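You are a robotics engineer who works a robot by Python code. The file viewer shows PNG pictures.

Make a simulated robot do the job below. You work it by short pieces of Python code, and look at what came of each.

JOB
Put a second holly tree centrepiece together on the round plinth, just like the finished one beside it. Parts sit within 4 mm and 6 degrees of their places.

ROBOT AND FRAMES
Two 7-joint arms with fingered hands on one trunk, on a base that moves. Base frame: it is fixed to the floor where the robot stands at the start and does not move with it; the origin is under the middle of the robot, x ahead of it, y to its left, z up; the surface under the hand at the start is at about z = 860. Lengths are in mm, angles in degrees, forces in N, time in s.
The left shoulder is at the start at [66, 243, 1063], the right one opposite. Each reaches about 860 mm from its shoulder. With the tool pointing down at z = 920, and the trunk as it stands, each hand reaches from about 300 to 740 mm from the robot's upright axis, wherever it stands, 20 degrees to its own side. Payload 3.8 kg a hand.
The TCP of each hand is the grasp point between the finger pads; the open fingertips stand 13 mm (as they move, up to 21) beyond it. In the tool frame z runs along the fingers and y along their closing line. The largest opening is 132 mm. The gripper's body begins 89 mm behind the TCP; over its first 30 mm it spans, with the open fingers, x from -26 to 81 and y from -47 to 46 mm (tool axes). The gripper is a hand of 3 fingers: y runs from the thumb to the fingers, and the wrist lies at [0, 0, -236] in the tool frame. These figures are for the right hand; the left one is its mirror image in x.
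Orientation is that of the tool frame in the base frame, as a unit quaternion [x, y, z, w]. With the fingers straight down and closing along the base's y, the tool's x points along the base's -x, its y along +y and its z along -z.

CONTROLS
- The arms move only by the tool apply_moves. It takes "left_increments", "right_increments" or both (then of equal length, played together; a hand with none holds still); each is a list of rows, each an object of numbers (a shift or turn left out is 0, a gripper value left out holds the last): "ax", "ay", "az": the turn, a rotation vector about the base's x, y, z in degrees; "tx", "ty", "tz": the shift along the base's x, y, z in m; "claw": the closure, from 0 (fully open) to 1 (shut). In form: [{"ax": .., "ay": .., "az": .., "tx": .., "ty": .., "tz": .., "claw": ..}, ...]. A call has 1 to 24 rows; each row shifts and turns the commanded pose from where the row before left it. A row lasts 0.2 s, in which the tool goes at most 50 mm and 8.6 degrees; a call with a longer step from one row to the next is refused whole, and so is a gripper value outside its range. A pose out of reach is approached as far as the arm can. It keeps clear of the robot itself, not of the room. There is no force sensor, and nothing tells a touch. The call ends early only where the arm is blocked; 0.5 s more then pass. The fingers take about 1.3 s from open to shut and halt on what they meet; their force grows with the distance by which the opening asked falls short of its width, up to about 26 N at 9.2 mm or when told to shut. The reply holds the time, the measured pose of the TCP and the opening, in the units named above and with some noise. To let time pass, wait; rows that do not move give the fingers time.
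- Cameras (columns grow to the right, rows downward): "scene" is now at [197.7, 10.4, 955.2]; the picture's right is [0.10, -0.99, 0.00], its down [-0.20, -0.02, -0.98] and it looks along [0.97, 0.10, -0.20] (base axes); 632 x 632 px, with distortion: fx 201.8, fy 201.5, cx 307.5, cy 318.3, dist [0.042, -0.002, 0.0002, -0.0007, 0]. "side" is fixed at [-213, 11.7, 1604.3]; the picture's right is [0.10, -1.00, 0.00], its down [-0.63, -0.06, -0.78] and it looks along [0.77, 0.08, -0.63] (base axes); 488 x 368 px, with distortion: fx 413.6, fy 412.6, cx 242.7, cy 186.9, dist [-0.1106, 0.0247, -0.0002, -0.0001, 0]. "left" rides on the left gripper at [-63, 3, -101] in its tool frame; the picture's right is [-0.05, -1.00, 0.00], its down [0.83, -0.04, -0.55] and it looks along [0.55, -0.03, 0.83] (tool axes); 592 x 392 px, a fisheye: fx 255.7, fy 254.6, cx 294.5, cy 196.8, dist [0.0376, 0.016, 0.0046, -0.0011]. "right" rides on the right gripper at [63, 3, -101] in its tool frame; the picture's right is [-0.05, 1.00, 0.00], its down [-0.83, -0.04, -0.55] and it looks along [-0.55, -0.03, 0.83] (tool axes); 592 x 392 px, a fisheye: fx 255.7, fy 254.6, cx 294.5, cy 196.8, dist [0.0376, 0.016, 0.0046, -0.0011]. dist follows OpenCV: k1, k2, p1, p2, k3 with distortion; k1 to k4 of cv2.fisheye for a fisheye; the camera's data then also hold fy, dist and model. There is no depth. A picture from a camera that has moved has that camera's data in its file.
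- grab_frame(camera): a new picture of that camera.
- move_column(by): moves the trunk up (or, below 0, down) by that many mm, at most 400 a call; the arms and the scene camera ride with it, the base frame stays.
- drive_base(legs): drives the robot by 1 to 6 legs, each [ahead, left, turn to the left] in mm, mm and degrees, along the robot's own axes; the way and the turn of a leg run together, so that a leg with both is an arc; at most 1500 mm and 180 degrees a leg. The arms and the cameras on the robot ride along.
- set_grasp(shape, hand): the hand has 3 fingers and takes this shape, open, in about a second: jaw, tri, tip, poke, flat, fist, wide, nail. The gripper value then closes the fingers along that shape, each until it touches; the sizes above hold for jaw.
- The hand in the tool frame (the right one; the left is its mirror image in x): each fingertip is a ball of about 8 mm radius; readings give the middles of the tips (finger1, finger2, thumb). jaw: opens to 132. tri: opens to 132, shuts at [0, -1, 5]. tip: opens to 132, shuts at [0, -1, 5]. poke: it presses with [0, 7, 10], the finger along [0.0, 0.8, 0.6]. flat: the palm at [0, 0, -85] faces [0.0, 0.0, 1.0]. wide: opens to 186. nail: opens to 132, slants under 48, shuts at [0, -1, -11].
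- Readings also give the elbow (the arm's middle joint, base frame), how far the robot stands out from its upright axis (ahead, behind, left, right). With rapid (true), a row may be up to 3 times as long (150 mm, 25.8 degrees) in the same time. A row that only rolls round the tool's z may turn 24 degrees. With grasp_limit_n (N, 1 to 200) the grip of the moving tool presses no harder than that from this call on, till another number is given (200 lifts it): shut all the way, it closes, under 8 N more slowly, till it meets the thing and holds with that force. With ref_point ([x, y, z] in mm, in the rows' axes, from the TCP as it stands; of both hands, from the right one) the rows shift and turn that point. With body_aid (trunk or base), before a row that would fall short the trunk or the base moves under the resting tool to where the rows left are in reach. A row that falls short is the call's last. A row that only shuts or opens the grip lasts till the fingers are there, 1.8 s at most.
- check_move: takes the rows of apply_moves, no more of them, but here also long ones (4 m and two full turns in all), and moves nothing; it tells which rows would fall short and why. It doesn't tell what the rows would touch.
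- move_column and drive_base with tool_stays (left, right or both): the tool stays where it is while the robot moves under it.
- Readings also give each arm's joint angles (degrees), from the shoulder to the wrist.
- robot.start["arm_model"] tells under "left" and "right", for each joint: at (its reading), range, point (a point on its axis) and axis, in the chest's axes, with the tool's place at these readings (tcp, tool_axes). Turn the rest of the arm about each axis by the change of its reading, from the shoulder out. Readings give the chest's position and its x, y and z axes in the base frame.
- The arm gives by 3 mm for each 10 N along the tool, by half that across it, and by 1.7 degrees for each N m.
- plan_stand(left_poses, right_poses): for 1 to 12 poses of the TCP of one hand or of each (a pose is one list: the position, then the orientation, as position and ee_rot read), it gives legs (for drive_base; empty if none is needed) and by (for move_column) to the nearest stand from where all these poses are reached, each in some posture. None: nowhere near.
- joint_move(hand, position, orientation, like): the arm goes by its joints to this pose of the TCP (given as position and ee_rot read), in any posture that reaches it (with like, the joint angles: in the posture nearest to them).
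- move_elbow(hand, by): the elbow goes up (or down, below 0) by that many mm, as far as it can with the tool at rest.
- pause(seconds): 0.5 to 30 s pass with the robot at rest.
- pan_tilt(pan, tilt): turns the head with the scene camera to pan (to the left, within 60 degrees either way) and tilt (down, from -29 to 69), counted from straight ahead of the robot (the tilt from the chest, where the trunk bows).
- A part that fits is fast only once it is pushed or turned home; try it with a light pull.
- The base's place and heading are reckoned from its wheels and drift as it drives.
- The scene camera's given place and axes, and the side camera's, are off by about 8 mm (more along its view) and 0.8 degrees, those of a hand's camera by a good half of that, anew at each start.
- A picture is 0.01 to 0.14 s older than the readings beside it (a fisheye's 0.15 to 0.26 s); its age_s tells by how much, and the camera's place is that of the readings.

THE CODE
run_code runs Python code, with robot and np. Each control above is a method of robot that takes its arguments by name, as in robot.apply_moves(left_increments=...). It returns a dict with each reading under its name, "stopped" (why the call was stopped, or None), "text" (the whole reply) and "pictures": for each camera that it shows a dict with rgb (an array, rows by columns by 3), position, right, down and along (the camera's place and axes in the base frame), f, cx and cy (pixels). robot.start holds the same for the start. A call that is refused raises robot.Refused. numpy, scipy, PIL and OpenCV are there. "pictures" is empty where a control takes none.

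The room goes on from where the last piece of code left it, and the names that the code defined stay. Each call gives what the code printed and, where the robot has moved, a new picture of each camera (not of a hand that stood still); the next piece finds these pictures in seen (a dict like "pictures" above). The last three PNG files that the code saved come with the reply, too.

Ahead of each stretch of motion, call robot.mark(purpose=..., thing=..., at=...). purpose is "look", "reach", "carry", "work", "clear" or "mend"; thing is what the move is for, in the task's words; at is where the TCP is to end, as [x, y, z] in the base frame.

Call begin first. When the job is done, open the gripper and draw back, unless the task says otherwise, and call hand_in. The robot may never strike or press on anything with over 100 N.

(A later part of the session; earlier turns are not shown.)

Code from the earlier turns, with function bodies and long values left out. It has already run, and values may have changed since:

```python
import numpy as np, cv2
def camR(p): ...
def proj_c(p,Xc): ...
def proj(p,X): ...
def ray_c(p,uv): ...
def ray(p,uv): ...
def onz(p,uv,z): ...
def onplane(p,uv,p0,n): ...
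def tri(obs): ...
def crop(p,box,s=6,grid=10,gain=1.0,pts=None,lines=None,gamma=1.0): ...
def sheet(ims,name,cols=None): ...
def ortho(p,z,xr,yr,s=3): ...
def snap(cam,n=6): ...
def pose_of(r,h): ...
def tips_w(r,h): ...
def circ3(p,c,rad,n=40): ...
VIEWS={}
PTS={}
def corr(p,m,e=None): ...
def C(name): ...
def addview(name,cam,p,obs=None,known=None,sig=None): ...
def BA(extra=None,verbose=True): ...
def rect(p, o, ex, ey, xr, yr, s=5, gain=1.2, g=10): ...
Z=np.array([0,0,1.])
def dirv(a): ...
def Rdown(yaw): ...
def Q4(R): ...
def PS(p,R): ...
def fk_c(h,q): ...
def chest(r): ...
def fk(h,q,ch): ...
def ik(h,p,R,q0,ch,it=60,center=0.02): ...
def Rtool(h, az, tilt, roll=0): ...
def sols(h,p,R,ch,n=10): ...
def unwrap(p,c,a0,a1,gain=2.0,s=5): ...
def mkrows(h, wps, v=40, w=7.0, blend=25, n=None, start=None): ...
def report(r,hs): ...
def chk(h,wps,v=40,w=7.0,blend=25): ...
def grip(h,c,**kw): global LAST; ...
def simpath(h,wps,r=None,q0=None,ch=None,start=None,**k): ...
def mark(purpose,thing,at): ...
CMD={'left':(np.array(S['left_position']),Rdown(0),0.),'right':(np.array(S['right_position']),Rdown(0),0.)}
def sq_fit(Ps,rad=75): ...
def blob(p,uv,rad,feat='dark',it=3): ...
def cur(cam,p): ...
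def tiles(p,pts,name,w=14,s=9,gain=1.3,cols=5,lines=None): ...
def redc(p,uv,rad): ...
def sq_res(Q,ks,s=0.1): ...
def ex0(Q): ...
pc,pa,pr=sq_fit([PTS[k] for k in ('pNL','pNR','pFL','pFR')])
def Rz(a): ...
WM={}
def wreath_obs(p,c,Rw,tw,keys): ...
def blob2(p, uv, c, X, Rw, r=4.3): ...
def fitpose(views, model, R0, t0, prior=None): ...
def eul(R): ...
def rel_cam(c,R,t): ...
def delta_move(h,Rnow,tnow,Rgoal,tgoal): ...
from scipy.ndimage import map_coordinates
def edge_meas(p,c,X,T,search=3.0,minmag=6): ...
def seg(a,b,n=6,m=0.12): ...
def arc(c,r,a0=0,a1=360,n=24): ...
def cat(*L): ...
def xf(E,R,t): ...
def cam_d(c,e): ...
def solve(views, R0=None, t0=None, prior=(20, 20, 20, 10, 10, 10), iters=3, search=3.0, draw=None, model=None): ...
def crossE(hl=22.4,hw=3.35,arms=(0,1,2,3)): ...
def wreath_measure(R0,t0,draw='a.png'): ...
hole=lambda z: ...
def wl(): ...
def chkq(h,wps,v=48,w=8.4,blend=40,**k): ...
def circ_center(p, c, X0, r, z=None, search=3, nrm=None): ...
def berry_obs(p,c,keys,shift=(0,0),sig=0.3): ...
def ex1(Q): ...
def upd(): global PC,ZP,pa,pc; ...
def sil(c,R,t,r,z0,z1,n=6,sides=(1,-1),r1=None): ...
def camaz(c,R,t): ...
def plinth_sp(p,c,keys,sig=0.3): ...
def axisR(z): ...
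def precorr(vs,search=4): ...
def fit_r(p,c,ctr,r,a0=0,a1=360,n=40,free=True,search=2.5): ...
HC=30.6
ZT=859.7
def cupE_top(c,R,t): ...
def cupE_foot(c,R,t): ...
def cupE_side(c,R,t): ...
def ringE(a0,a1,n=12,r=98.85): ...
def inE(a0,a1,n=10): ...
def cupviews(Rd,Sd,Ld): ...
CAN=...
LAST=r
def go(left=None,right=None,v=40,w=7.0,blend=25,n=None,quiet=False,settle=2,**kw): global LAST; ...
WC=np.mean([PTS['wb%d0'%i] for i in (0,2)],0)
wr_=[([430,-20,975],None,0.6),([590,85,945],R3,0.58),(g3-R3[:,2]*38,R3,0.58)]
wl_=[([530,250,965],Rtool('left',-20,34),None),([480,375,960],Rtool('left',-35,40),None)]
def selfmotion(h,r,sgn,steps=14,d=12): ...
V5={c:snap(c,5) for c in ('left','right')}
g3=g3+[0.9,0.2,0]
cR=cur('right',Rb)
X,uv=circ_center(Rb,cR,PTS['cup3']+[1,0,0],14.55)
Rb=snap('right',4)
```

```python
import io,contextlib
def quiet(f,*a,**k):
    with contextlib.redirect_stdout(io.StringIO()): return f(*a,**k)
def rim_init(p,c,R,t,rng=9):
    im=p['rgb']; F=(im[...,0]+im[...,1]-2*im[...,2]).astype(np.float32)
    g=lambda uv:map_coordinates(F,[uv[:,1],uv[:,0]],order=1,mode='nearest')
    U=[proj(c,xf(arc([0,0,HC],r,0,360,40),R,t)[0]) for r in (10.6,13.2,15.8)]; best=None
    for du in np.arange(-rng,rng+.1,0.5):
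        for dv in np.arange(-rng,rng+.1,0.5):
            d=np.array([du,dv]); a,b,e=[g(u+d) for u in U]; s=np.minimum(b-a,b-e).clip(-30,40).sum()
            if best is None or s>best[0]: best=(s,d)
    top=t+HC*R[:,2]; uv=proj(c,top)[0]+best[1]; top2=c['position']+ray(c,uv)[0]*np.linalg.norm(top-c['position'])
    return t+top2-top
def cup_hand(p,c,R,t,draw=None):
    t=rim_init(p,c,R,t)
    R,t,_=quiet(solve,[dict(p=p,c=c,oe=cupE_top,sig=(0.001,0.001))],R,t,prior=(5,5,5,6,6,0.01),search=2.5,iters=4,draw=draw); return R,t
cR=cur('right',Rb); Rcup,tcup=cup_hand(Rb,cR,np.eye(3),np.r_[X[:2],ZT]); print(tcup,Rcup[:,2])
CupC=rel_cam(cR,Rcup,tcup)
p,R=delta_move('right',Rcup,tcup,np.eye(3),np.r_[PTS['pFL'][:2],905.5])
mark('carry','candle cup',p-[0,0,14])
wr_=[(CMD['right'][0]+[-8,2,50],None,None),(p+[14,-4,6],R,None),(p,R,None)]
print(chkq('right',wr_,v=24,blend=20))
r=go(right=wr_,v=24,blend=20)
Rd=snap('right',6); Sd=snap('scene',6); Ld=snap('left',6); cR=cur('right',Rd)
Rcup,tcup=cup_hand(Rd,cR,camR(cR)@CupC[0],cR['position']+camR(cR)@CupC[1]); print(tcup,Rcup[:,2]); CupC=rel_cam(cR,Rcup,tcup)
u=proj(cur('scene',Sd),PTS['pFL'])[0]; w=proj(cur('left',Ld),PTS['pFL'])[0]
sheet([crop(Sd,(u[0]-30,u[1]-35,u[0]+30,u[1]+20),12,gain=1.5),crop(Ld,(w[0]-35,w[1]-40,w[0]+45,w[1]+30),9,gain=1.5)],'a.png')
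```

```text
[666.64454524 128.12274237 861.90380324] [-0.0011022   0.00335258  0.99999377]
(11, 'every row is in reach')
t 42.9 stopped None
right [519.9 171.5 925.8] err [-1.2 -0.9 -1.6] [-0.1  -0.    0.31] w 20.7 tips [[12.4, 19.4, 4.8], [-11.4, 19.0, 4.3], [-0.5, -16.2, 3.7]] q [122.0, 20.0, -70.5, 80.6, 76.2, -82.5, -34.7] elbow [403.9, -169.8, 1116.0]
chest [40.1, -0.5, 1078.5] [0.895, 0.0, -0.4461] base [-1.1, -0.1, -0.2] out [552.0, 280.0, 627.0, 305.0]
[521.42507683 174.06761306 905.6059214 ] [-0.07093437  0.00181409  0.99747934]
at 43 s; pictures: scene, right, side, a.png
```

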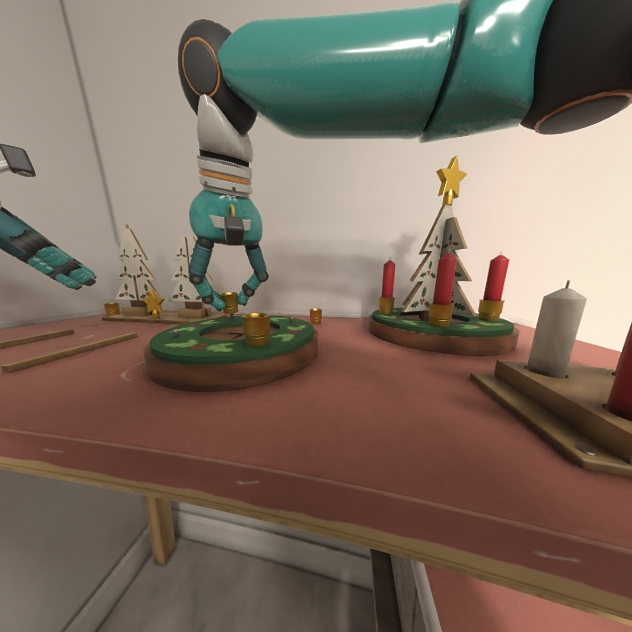

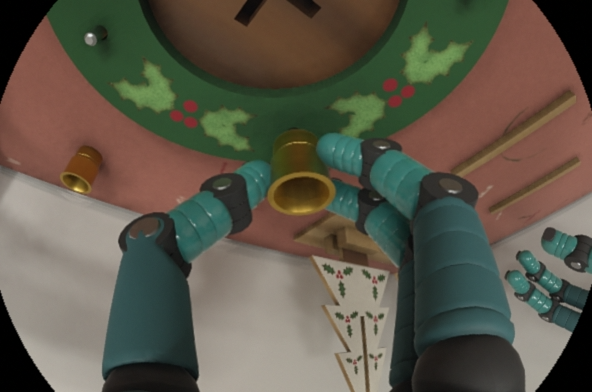

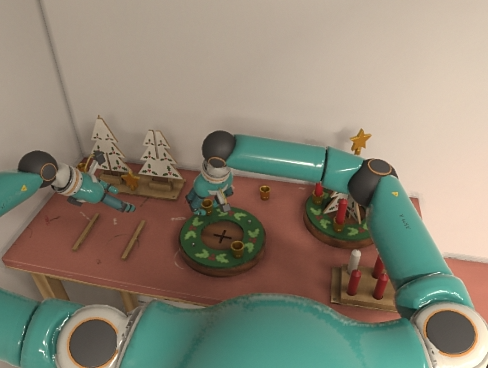

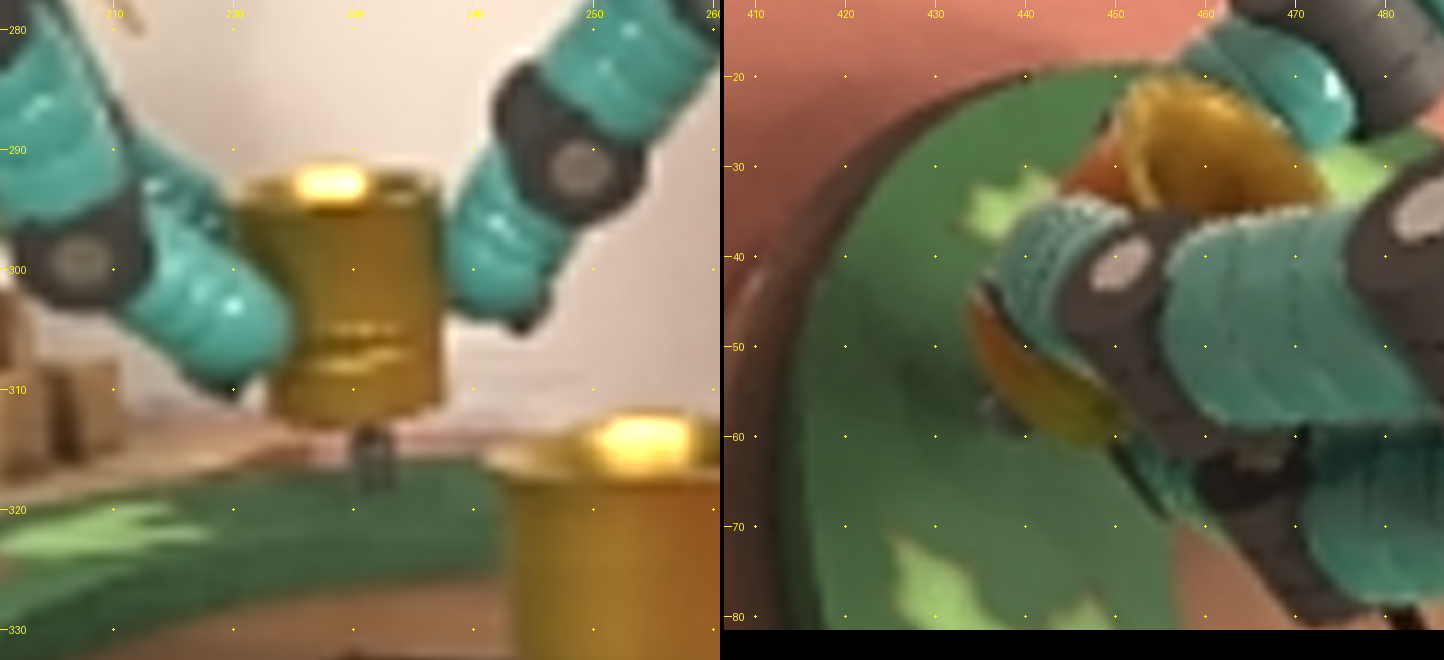

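```python
def trip(p,c,i,Rw=None,tw=None,sig=0.3):
    # joint fit of one berry triplet: returns static points for solve()
    Rw=Rz(pa) if Rw is None else Rw; tw=WC if tw is None else tw
    im=p['rgb']; F=((im[...,0]-im[...,1])/(im.sum(2)+30)).astype(np.float32)
    Xs=[Rw@WM['b%d%d'%(i,j)]+tw for j in range(3)]
    ins=proj(c,np.concatenate([arc(X,r,0,360,14)[0] for X in Xs for r in (2.2,3.1)])); out=proj(c,np.concatenate([arc(X,r,0,360,14)[0] for X in Xs for r in (4.3,)]))
    g=lambda uv:map_coordinates(F,[uv[:,1],uv[:,0]],order=1,mode='nearest').mean()
    d=np.zeros(2)
    for rng,st in ((5,0.5),(0.6,0.1)):
        cand=[d+np.array([a,b]) for a in np.arange(-rng,rng+.01,st) for b in np.arange(-rng,rng+.01,st)]
        d=cand[int(np.argmax([g(ins+e)-g(out+e) for e in cand]))]
    Xm=np.mean(Xs,0); return [(Xm,tuple(proj(c,Xm)[0]+d),sig*0.7)]
def pin_sp(p,c,k,rad=3,sig=0.6): return [(PTS[k],blob(p,proj(c,PTS[k])[0],rad,'bright'),sig)]
def views_FL(Rd,Sd,Ld):
    cR=cur('right',Rd); cS=cur('scene',Sd); cL=cur('left',Ld)
    return [dict(p=Rd,c=cR,oe=cupE_top,se=cat(ringE(-70,22),ringE(62,125),inE(-70,130,20)),sp=trip(Rd,cR,0)+trip(Rd,cR,1),sig=(1,0.2),gain=1.8,box=(150,0,450,230)),
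    dict(p=Sd,c=cS,oe=cupE_side,se=cat(ringE(135,255,20),inE(110,190,8),inE(10,70,8)),sp=pin_sp(Sd,cS,'pNL',2.2)+[(PTS['pFL']-[0,0,4],blob(Sd,proj(cS,PTS['pFL']-[0,0,4])[0],2.6,'darkall'),0.6)],sig=(1,0.2),gain=1.5,box=(200,280,262,330)),
    dict(p=Ld,c=cL,oe=lambda c,R,t:arc([0,0,0],12.0,camaz(c,R,t)-50,camaz(c,R,t)+70,10),se=cat(crossE(22.3,3.2,(1,2)),ringE(20,220,20)),sp=trip(Ld,cL,1)+trip(Ld,cL,2),sig=(1,0.2),box=(405,10,505,125))]
vs=precorr(views_FL(Rd,Sd,Ld)); c0=vs[0]['c']
Rcup,tcup=camR(c0)@CupC[0],c0['position']+camR(c0)@CupC[1]; print(tcup)
Rcup,tcup,cs=solve(vs,Rcup,tcup,prior=(10,10,10,8,8,0.01),search=2.2,iters=4,draw='a.png'); print('foot - pin',(tcup-PTS['pFL']).round(2),Rcup[:,2].round(3))
```

```text
[520.57785168 175.9489251  904.18324064]
obj [520.81 176.03 904.12] [ 0.18 -4.4   0.01] +- [0.18 0.16 0.14 0.26 0.24 0.01]
  view 0 [ 0.02 -0.01 -0.05  0.01 -0.01  0.01] {'sp': (4, 0.2), 'se': (33, 0.21), 'oe': (61, 0.21)}
  view 1 [-0.24 -0.21 -0.    0.   -0.03  0.01] {'sp': (4, 0.2), 'se': (24, 0.13), 'oe': (23, 0.68)}
  view 2 [-0.21 -0.07 -0.25 -0.03 -0.05 -0.  ] {'sp': (4, 0.45), 'se': (39, 0.22), 'oe': (10, 0.23)}
foot - pin [-0.53  1.17  4.71] [-0.077 -0.003  0.997]
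at 43 s; pictures: a.png
```

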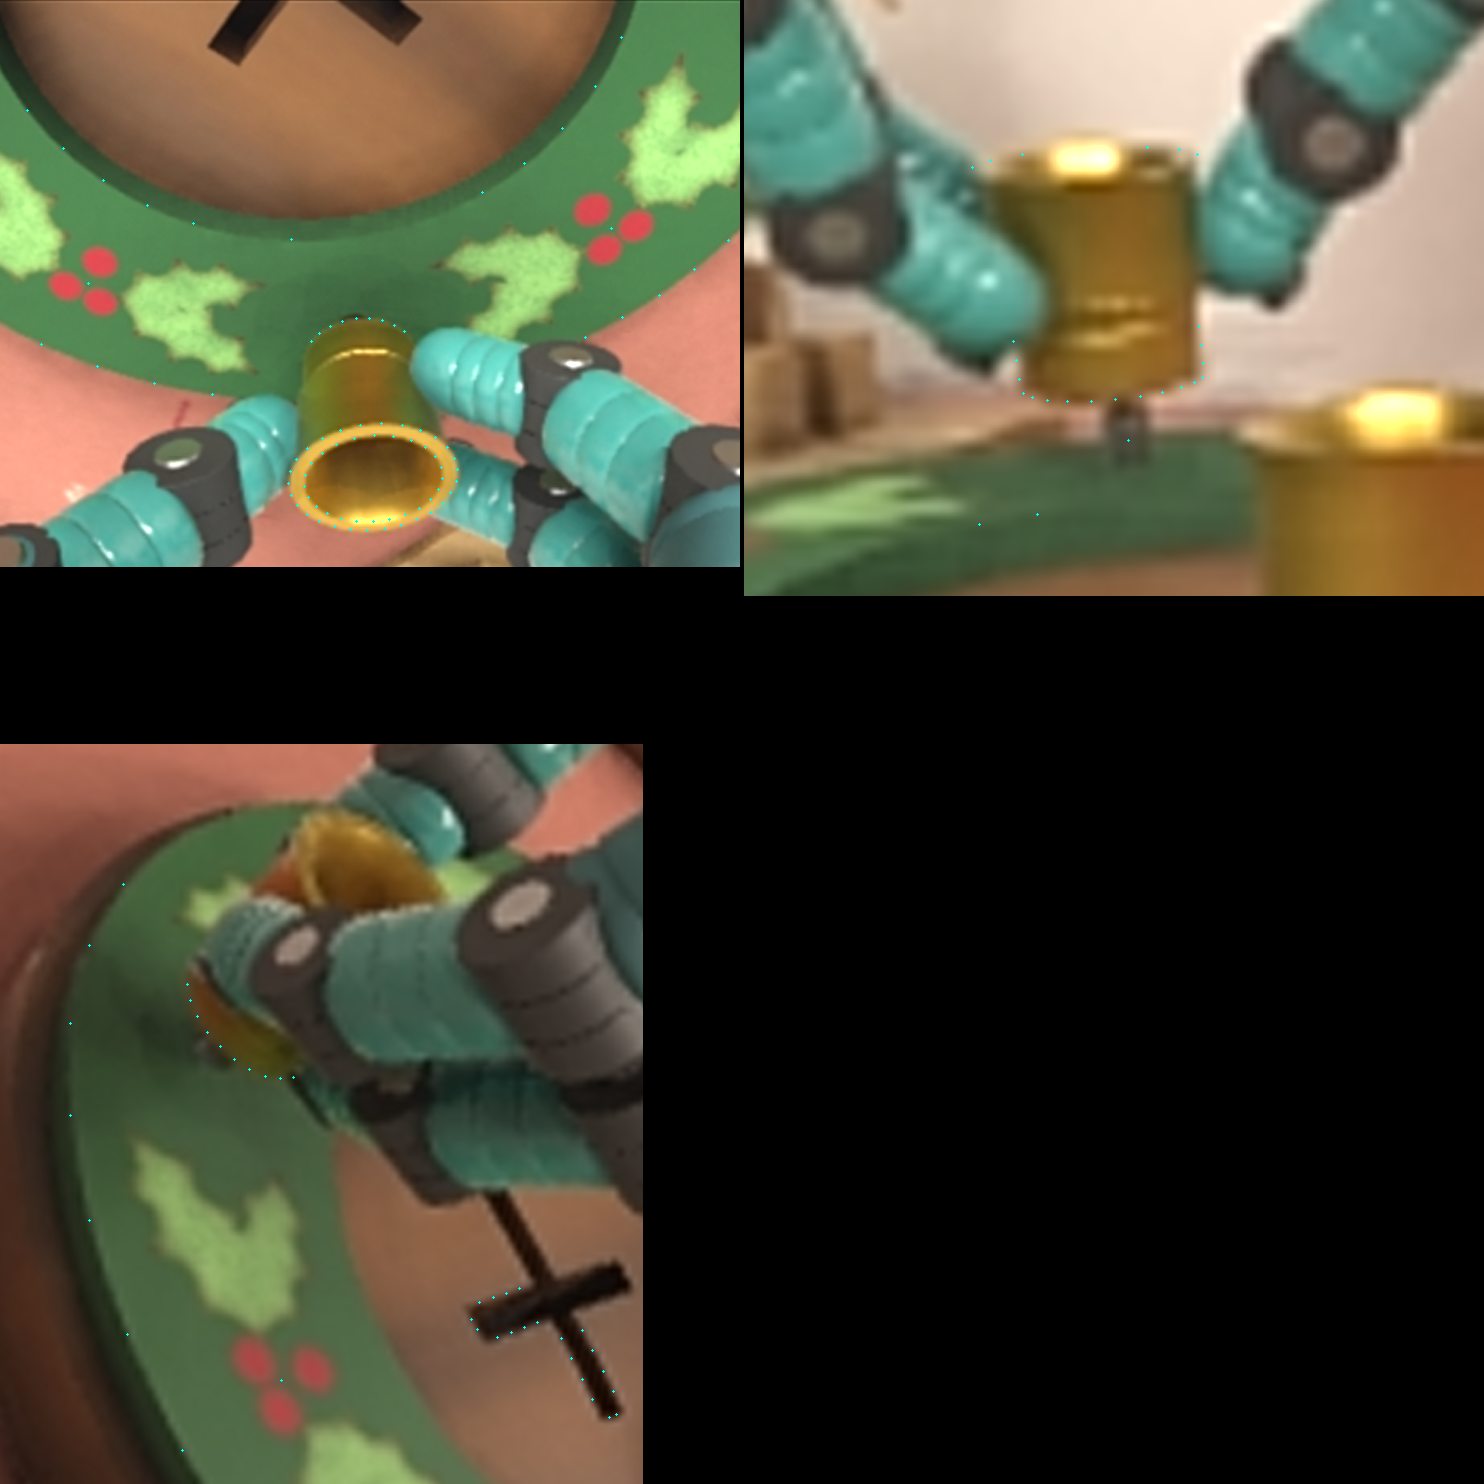

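```python
def cup_measure(viewf,hand,pin,draw='a.png'):
    global CupC
    D={c:snap(c,6) for c in ('right','scene','left')}
    vs=precorr(viewf(D['right'],D['scene'],D['left'])); c0=vs[0]['c']
    R,t=cup_hand(vs[0]['p'],c0,camR(c0)@CupC[0],c0['position']+camR(c0)@CupC[1])
    R,t,cs=solve(vs,R,t,prior=(10,10,10,8,8,0.01),search=2.2,iters=4,draw=draw); CupC=rel_cam(cs[0],R,t)
    print('foot - pin',(t-PTS[pin]).round(2),'above wreath %.2f'%(t[2]-WC[2]),R[:,2].round(3)); return axisR(R[:,2]),t
def cup_insert(viewf,hand,pin,R,t):
    p,Rr=delta_move(hand,axisR(R[:,2]),t,np.eye(3),np.r_[PTS[pin][:2],901.2])
    go(**{hand:[(p,Rr,None)]},v=4,w=2.5)
    R,t=cup_measure(viewf,hand,pin,None); d=(PTS[pin]-t)[:2]
    if np.linalg.norm(d)>1.6: print('not inserted'); return R,t
    p=CMD[hand][0]; mark('work','candle cup',p+np.r_[d,WC[2]-t[2]])
    go(**{hand:[(p+np.r_[d,-1.0],None,None),(p+np.r_[d,WC[2]-t[2]-3.0],None,None)]},v=3,blend=0)
    return cup_measure(viewf,hand,pin)
CupC=rel_cam(cs[0],Rcup,tcup)
Rcup,tcup=cup_insert(views_FL,'right','pFL',Rcup,tcup)
```

```text
t 44.1 stopped None
right [523.7 171.2 923.1] err [ 0.3 -0.1 -1.3] [-0.14 -0.1   0.17] w 20.7 tips [[12.4, 19.4, 4.8], [-11.4, 19.0, 4.3], [0.2, -16.1, 3.4]] q [121.3, 19.2, -69.1, 76.2, 79.8, -83.3, -38.3] elbow [402.5, -168.5, 1110.9]
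chest [40.1, -0.5, 1078.5] [0.895, 0.0, -0.4461] base [-1.1, -0.1, -0.2] out [556.0, 280.0, 627.0, 306.0]
obj [521.27 175.18 901.53] [-0.01  0.74  0.02] +- [0.18 0.16 0.16 0.27 0.24 0.01]
  view 0 [ 0.11  0.04 -0.04 -0.01  0.03  0.01] {'sp': (4, 0.24), 'se': (36, 0.35), 'oe': (57, 0.25)}
  view 1 [-0.75 -0.46 -0.34  0.01 -0.19  0.01] {'sp': (4, 0.14), 'se': (24, 0.18), 'oe': (21, 0.74)}
  view 2 [-0.14 -0.01 -0.15 -0.03 -0.07 -0.03] {'sp': (4, 0.53), 'se': (39, 0.18), 'oe': (8, 0.14)}
foot - pin [-0.07  0.32  2.11] above wreath 10.00 [0.013 0.    1.   ]
t 46.0 stopped None
right [524.3 171.5 914.3] err [0.8 0.5 2.9] [ 0.24 -0.25  0.35] w 20.8 tips [[12.4, 19.4, 4.8], [-11.4, 19.0, 4.3], [0.5, -16.5, 3.8]] q [120.2, 19.2, -69.5, 76.8, 78.8, -82.4, -38.0] elbow [401.2, -166.9, 1106.6]
chest [41.0, -0.3, 1077.4] [0.8953, 0.0001, -0.4456] base [-1.1, -0.1, -0.2] out [556.0, 280.0, 627.0, 306.0]
obj [521.66 175.11 891.97] [ 0.09 -0.2   0.01] +- [0.2  0.17 0.16 0.29 0.26 0.01]
  view 0 [-0.02  0.   -0.05  0.01 -0.02  0.02] {'sp': (4, 0.29), 'se': (32, 0.26), 'oe': (55, 0.21)}
  view 1 [-0.21 -0.04  0.17  0.    0.04 -0.04] {'sp': (4, 0.35), 'se': (26, 0.42), 'oe': (21, 0.61)}
  view 2 [-0.17 -0.03 -0.01 -0.01 -0.08 -0.02] {'sp': (4, 0.47), 'se': (37, 0.17), 'oe': (8, 0.36)}
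foot - pin [ 0.32  0.26 -7.44] above wreath 0.44 [-0.004 -0.002  1.   ]
at 46 s; pictures: scene, right, side, a.png
```

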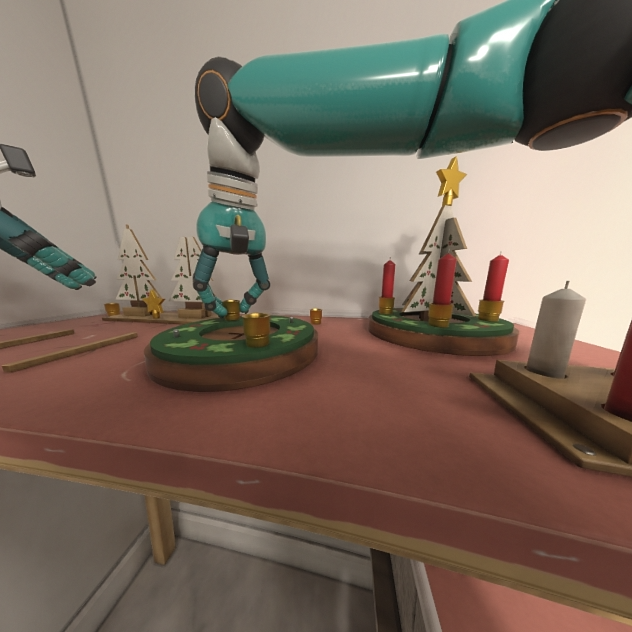

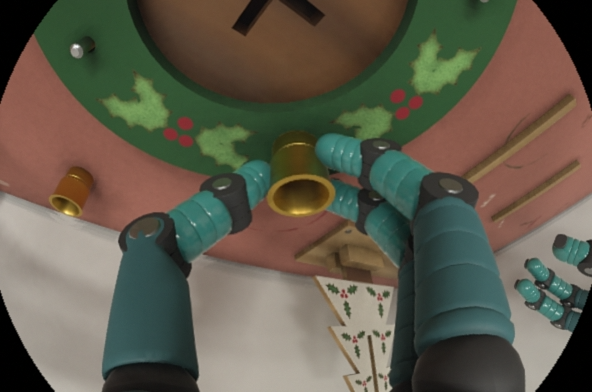

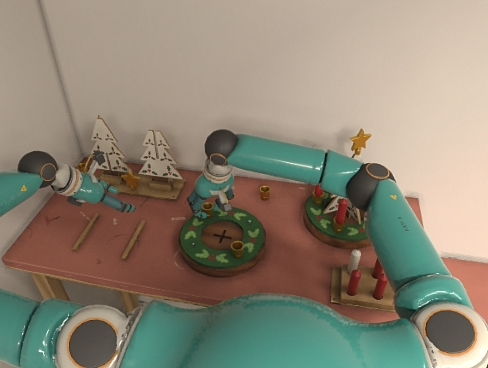

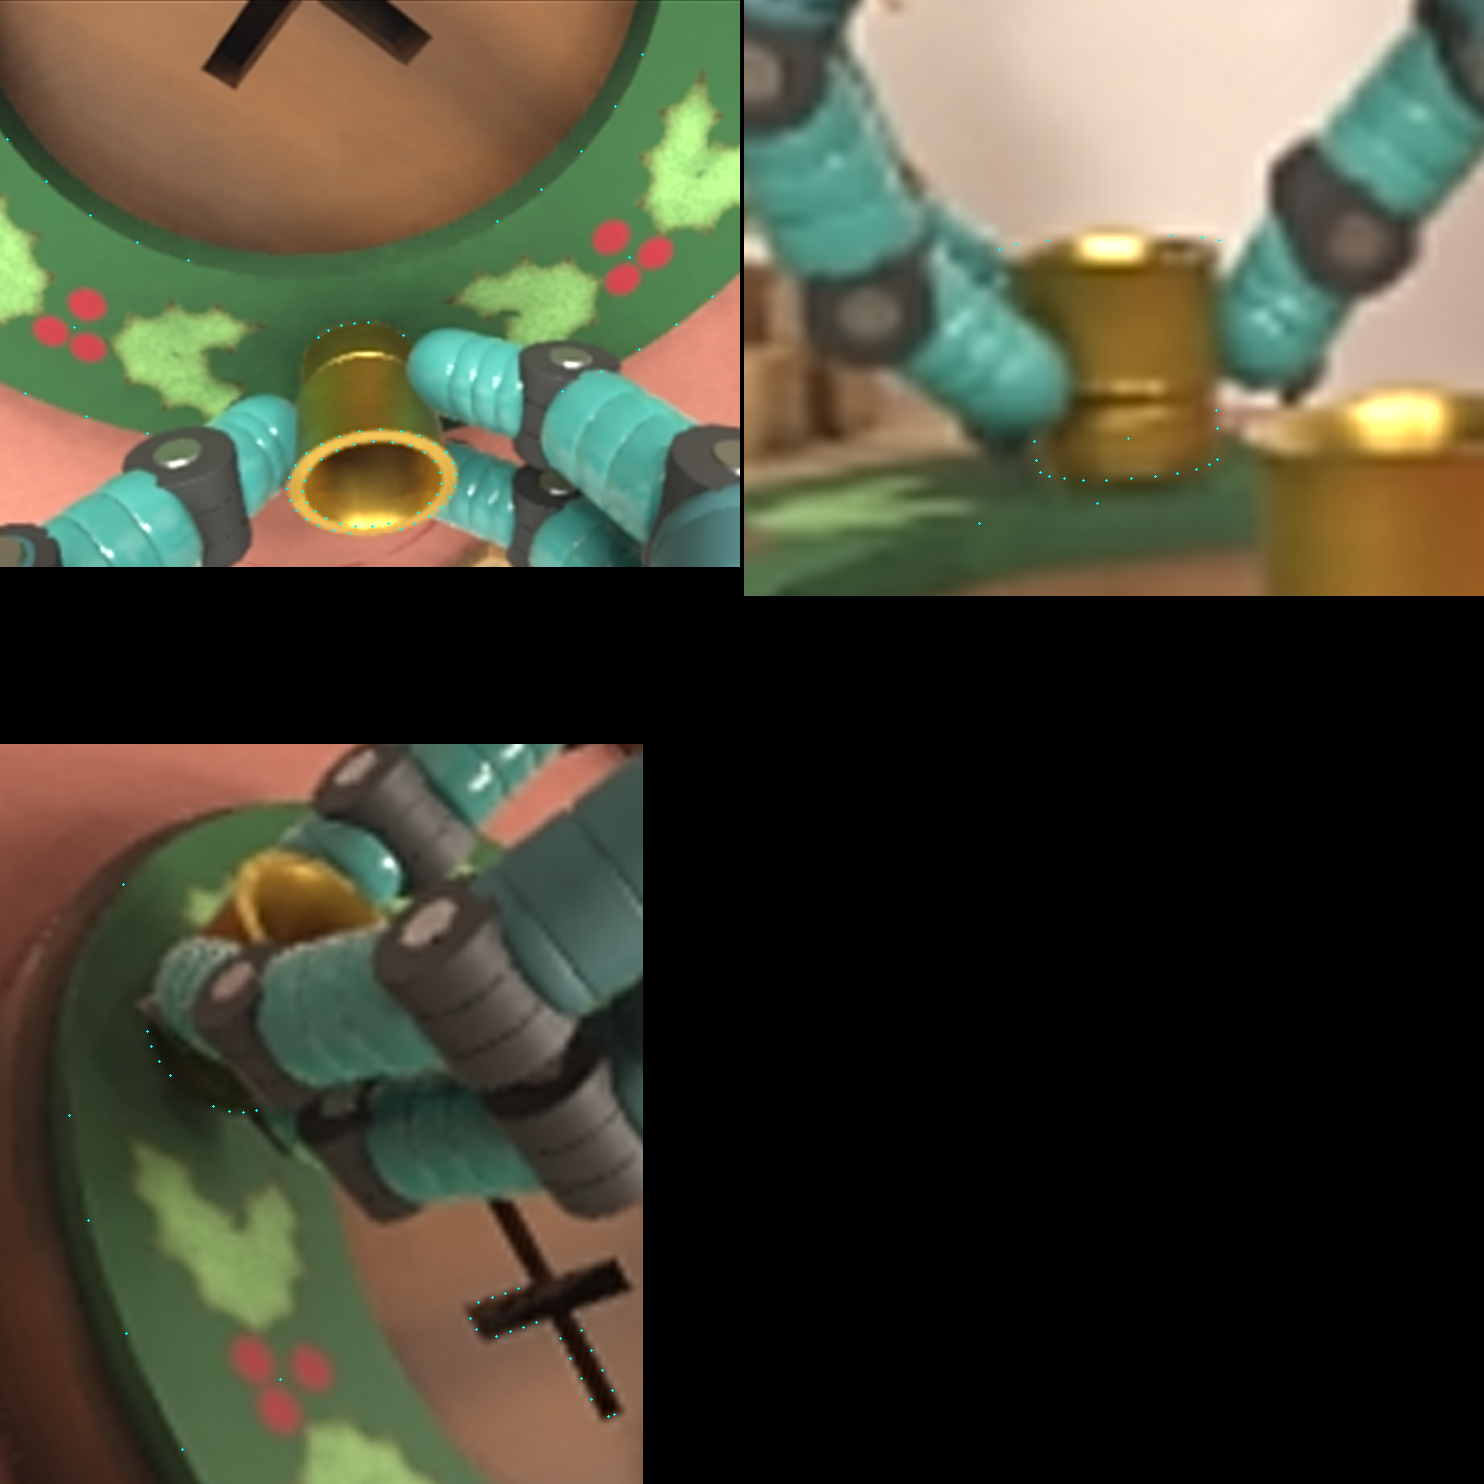

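```python
R2=Rtool('right',30,18,180); g2=np.r_[PTS['cup2'][:2],884.3]-dirv(30)*1.0-R2[:,1]*1.5
wr_=[(CMD['right'][0]+[0,0,45],None,None),([600,60,945],R2,0.58),(g2-R2[:,2]*32,R2,0.58),(g2,R2,0.58)]
print(chkq('right',wr_,v=24,blend=24)); simpath('right',wr_)
mark('clear','candle cup',CMD['right'][0]+[0,0,45])
r=go(right=[(CMD['right'][0]+[0,0,3],None,0.62)],n=3,quiet=True,settle=0)
mark('reach','candle cup',g2)
r=go(right=wr_,v=24,blend=24)
Rb=snap('right',3); cR=cur('right',Rb); X,uv=circ_center(Rb,cR,PTS['cup2']+[1,0,0],14.55); print(X)
```

```text
(13, 'every row is in reach')
0 [524. 171. 924.] [121.  19. -69.  76.  80. -83. -38.] e0.0 [ 403. -166. 1114.] 32
3 [562. 115. 951.] [122.  27. -69.  77.  84. -84. -44.] e0.0 [ 407. -207. 1132.] 31
6 [625.  39. 919.] [118.  34. -72.  73.  83. -80. -55.] e0.0 [ 410. -254. 1116.] 35
8 [639.  38. 884.] [115.  33. -73.  70.  82. -77. -57.] e0.0 [ 411. -248. 1098.] 38
t 50.5 stopped None
right [640.6  38.7 882.8] err [ 1.4  0.8 -1.5] [-0.03  0.24  0.17] w 54.1 tips [[11.8, 34.6, 4.7], [-12.5, 34.7, 4.0], [-0.8, -36.4, 4.6]] q [114.1, 32.2, -69.2, 69.5, 79.2, -79.6, -57.8] elbow [411.7, -244.8, 1084.1]
chest [41.5, -0.8, 1074.0] [0.8918, 0.0, -0.4525] base [-1.1, -0.1, -0.2] out [673.0, 280.0, 626.0, 318.0]
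[641.47912068  39.71130764 890.25904845]
at 51 s; pictures: scene, right, side
```

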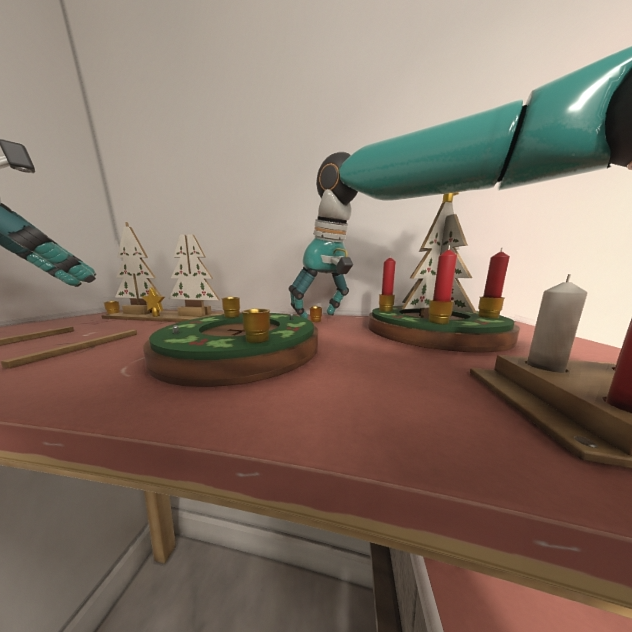

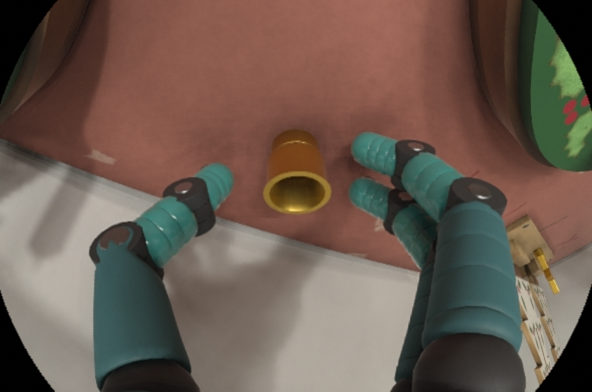

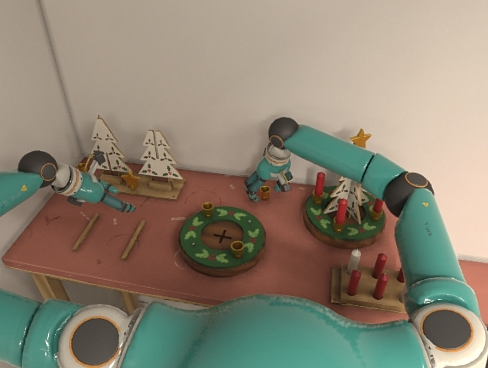

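```python
r=grip('right',1.0)
Rb=snap('right',4); cR=cur('right',Rb); Rcup,tcup=cup_hand(Rb,cR,np.eye(3),np.r_[X[:2],ZT]); print(tcup,Rcup[:,2])
CupC=rel_cam(cR,Rcup,tcup)
# the last cup leaned back about 3 degrees once lifted: allow for that on the way
p,R=delta_move('right',axisR(Z-0.05*dirv(10)),tcup,np.eye(3),np.r_[PTS['pFR'][:2]+[0.5,-0.8],907.3])
mark('carry','candle cup',p-[0,0,14])
wr_=[(CMD['right'][0]+[-8,2,50],None,None),(p+[14,-3,6],R,None),(p,R,None)]
print(chkq('right',wr_,v=24,blend=20))
r=go(right=wr_,v=24,blend=20)
def views_FR(Rd,Sd,Ld):
    cR=cur('right',Rd); cS=cur('scene',Sd); cL=cur('left',Ld)
    return [dict(p=Rd,c=cR,oe=cupE_top,se=cat(ringE(-140,-65),ringE(-20,30),inE(-120,40,20),crossE(22.3,3.2,(0,3))),sp=trip(Rd,cR,3),sig=(1,0.2),gain=1.8,box=(150,0,560,260)),
    dict(p=Sd,c=cS,oe=cupE_side,se=cat(ringE(135,255,20),inE(110,190,8),inE(-20,70,8)),sp=pin_sp(Sd,cS,'pNL',2.2),sig=(1,0.2),gain=1.5,box=(260,280,322,335)),
    dict(p=Ld,c=cL,oe=lambda c,R,t:arc([0,0,0],12.0,camaz(c,R,t)-50,camaz(c,R,t)+70,10),se=cat(crossE(22.3,3.2),ringE(20,220,20)),sp=trip(Ld,cL,1)+trip(Ld,cL,2),sig=(1,0.2),box=(455,0,555,115))]
Rcup,tcup=cup_measure(views_FR,'right','pFR')
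```

```text
t 52.4 stopped None
right [640.6  38.7 882.9] err [ 1.4  0.8 -1.4] [-0.03  0.24  0.17] w 22.2 tips [[11.6, 19.6, 5.2], [-12.2, 20.1, 5.4], [0.1, -17.1, 2.6]] q [114.1, 32.2, -69.1, 69.6, 79.3, -79.6, -57.8] elbow [411.7, -244.8, 1084.1]
chest [41.6, -0.8, 1073.9] [0.8917, 0.0, -0.4526] base [-1.1, -0.1, -0.2] out [670.0, 280.0, 626.0, 318.0]
[640.4880915   39.13612859 860.88548948] [-0.00239132  0.00688844  0.99997342]
(10, 'every row is in reach')
t 55.1 stopped None
right [503.3  68.1 931. ] err [-0.7 -0.5  0.2] [-0.13  0.13  0.21] w 21.5 tips [[11.6, 19.6, 5.2], [-11.8, 19.5, 3.6], [0.2, -16.8, 3.5]] q [118.5, 35.6, -67.5, 96.2, 84.1, -88.4, -33.4] elbow [408.7, -260.4, 1115.4]
chest [40.2, -0.8, 1074.0] [0.8923, 0.0, -0.4515] base [-1.1, -0.1, -0.2] out [536.0, 280.0, 626.0, 322.0]
obj [502.08  71.15 906.91] [-1.52 -0.27 -0.  ] +- [0.2  0.19 0.19 0.29 0.25 0.01]
  view 0 [ 0.08 -0.16 -0.42  0.12 -0.03  0.04] {'sp': (2, 1.48), 'se': (45, 0.17), 'oe': (61, 0.2)}
  view 1 [-1.34 -0.53  0.38 -0.13 -0.11 -0.07] {'sp': (2, 0.26), 'se': (27, 0.29), 'oe': (24, 0.41)}
  view 2 [-0.16 -0.01 -0.21 -0.03 -0.06 -0.01] {'sp': (4, 0.56), 'se': (59, 0.16), 'oe': (10, 0.17)}
foot - pin [-1.62  0.66  7.48] above wreath 15.38 [-0.005  0.027  1.   ]
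at 55 s; pictures: scene, right, side, a.png
```

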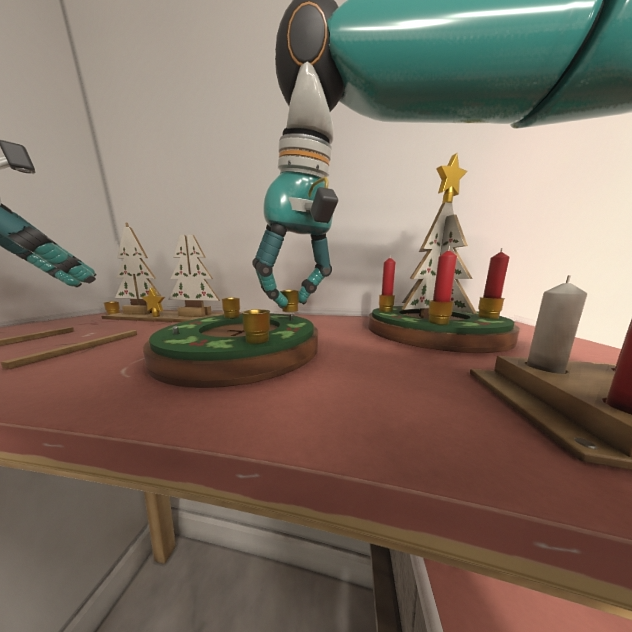

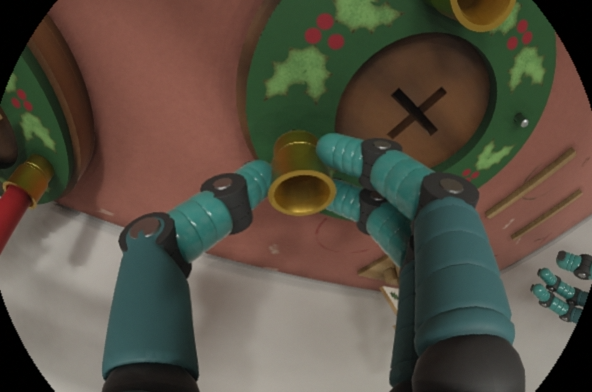

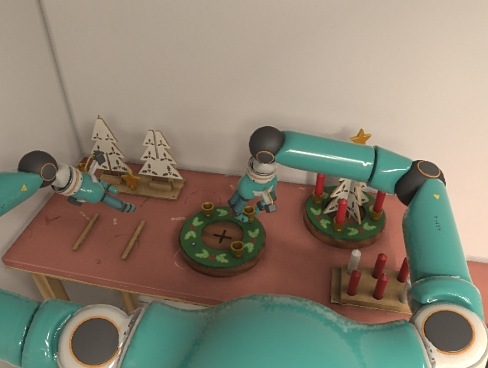

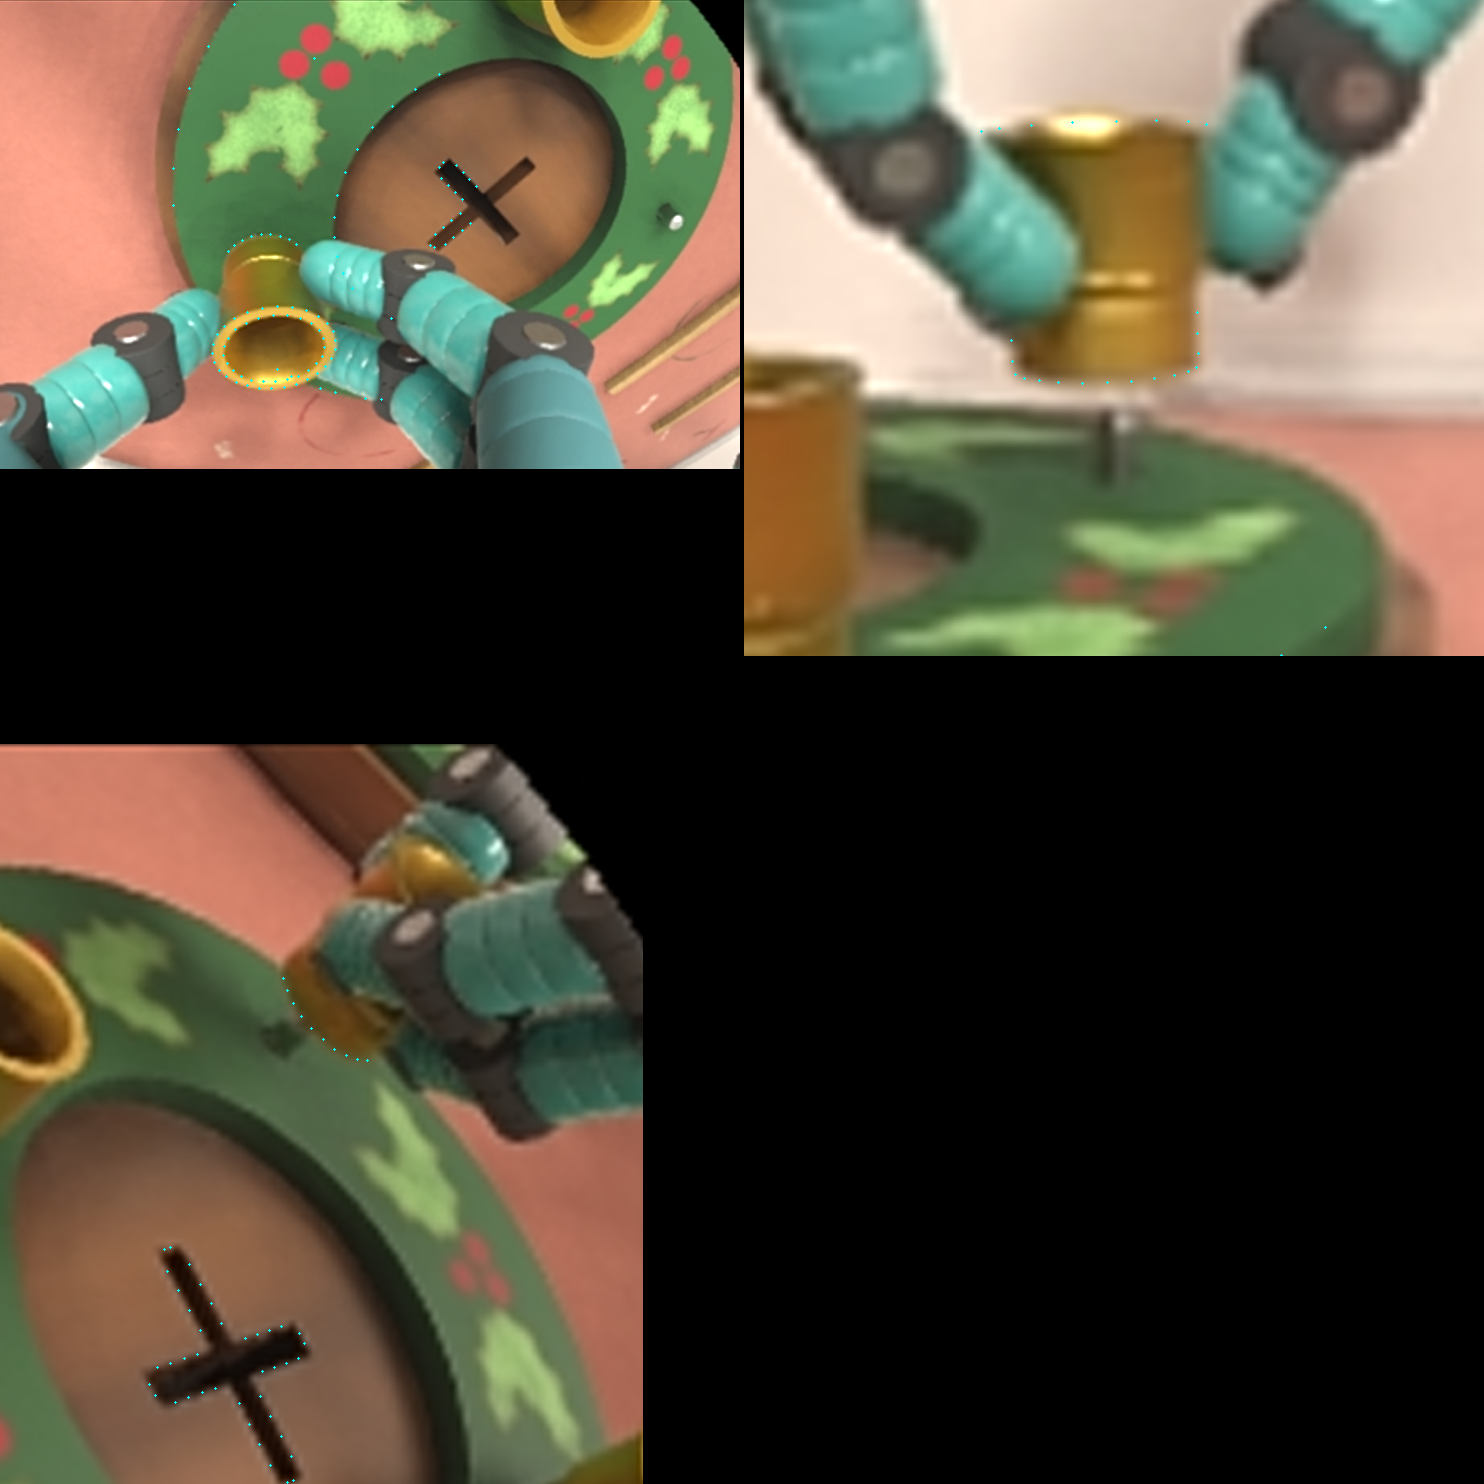

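```python
Rcup,tcup=cup_insert(views_FR,'right','pFR',Rcup,tcup)
```

```text
t 56.2 stopped None
right [505.5  66.2 925.2] err [-0.2 -1.1  0.2] [-0.03  0.06  0.19] w 21.5 tips [[11.6, 19.6, 5.2], [-11.8, 19.5, 3.6], [0.2, -16.8, 3.5]] q [117.1, 36.5, -67.1, 97.1, 83.5, -86.9, -33.5] elbow [406.5, -265.8, 1108.5]
chest [40.2, -0.7, 1074.0] [0.8923, 0.0, -0.4515] base [-1.1, -0.1, -0.2] out [538.0, 280.0, 626.0, 324.0]
obj [503.72  70.48 901.24] [-0.01  0.08 -0.02] +- [0.2  0.19 0.2  0.29 0.25 0.01]
  view 0 [ 0.03 -0.15 -0.37  0.12 -0.02  0.01] {'sp': (2, 1.96), 'se': (42, 0.24), 'oe': (61, 0.21)}
  view 1 [-1.85 -0.79  0.47 -0.18 -0.16 -0.09] {'sp': (2, 0.22), 'se': (28, 0.36), 'oe': (25, 0.93)}
  view 2 [-0.2  -0.1  -0.12 -0.   -0.03  0.02] {'sp': (4, 0.34), 'se': (59, 0.16), 'oe': (10, 0.38)}
foot - pin [ 0.02 -0.01  1.81] above wreath 9.71 [0.001 0.    1.   ]
t 58.1 stopped None
right [505.8  67.5 915.3] err [0.1 0.2 3. ] [-0.03  0.06  0.19] w 21.4 tips [[11.6, 19.6, 5.2], [-11.8, 19.5, 3.6], [0.2, -16.8, 3.5]] q [116.1, 36.4, -67.6, 97.4, 82.4, -86.2, -33.2] elbow [409.7, -264.6, 1104.9]
chest [39.8, -1.0, 1074.0] [0.8924, 0.0001, -0.4511] base [-1.1, -0.1, -0.2] out [538.0, 280.0, 626.0, 325.0]
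obj [504.18  70.86 891.63] [ 0.07 -0.33 -0.07] +- [0.21 0.19 0.19 0.29 0.26 0.01]
  view 0 [-0.02 -0.06 -0.22  0.06 -0.05  0.02] {'sp': (2, 1.74), 'se': (44, 0.16), 'oe': (60, 0.22)}
  view 1 [-0.2  -0.04  0.06  0.02  0.01 -0.02] {'sp': (2, 0.13), 'se': (25, 0.27), 'oe': (20, 1.02)}
  view 2 [-0.31  0.04 -0.09 -0.02 -0.05  0.03] {'sp': (4, 0.42), 'se': (59, 0.18), 'oe': (9, 0.33)}
foot - pin [ 0.49  0.37 -7.8 ] above wreath 0.10 [-0.006 -0.001  1.   ]
at 58 s; pictures: scene, right, side, a.png
```

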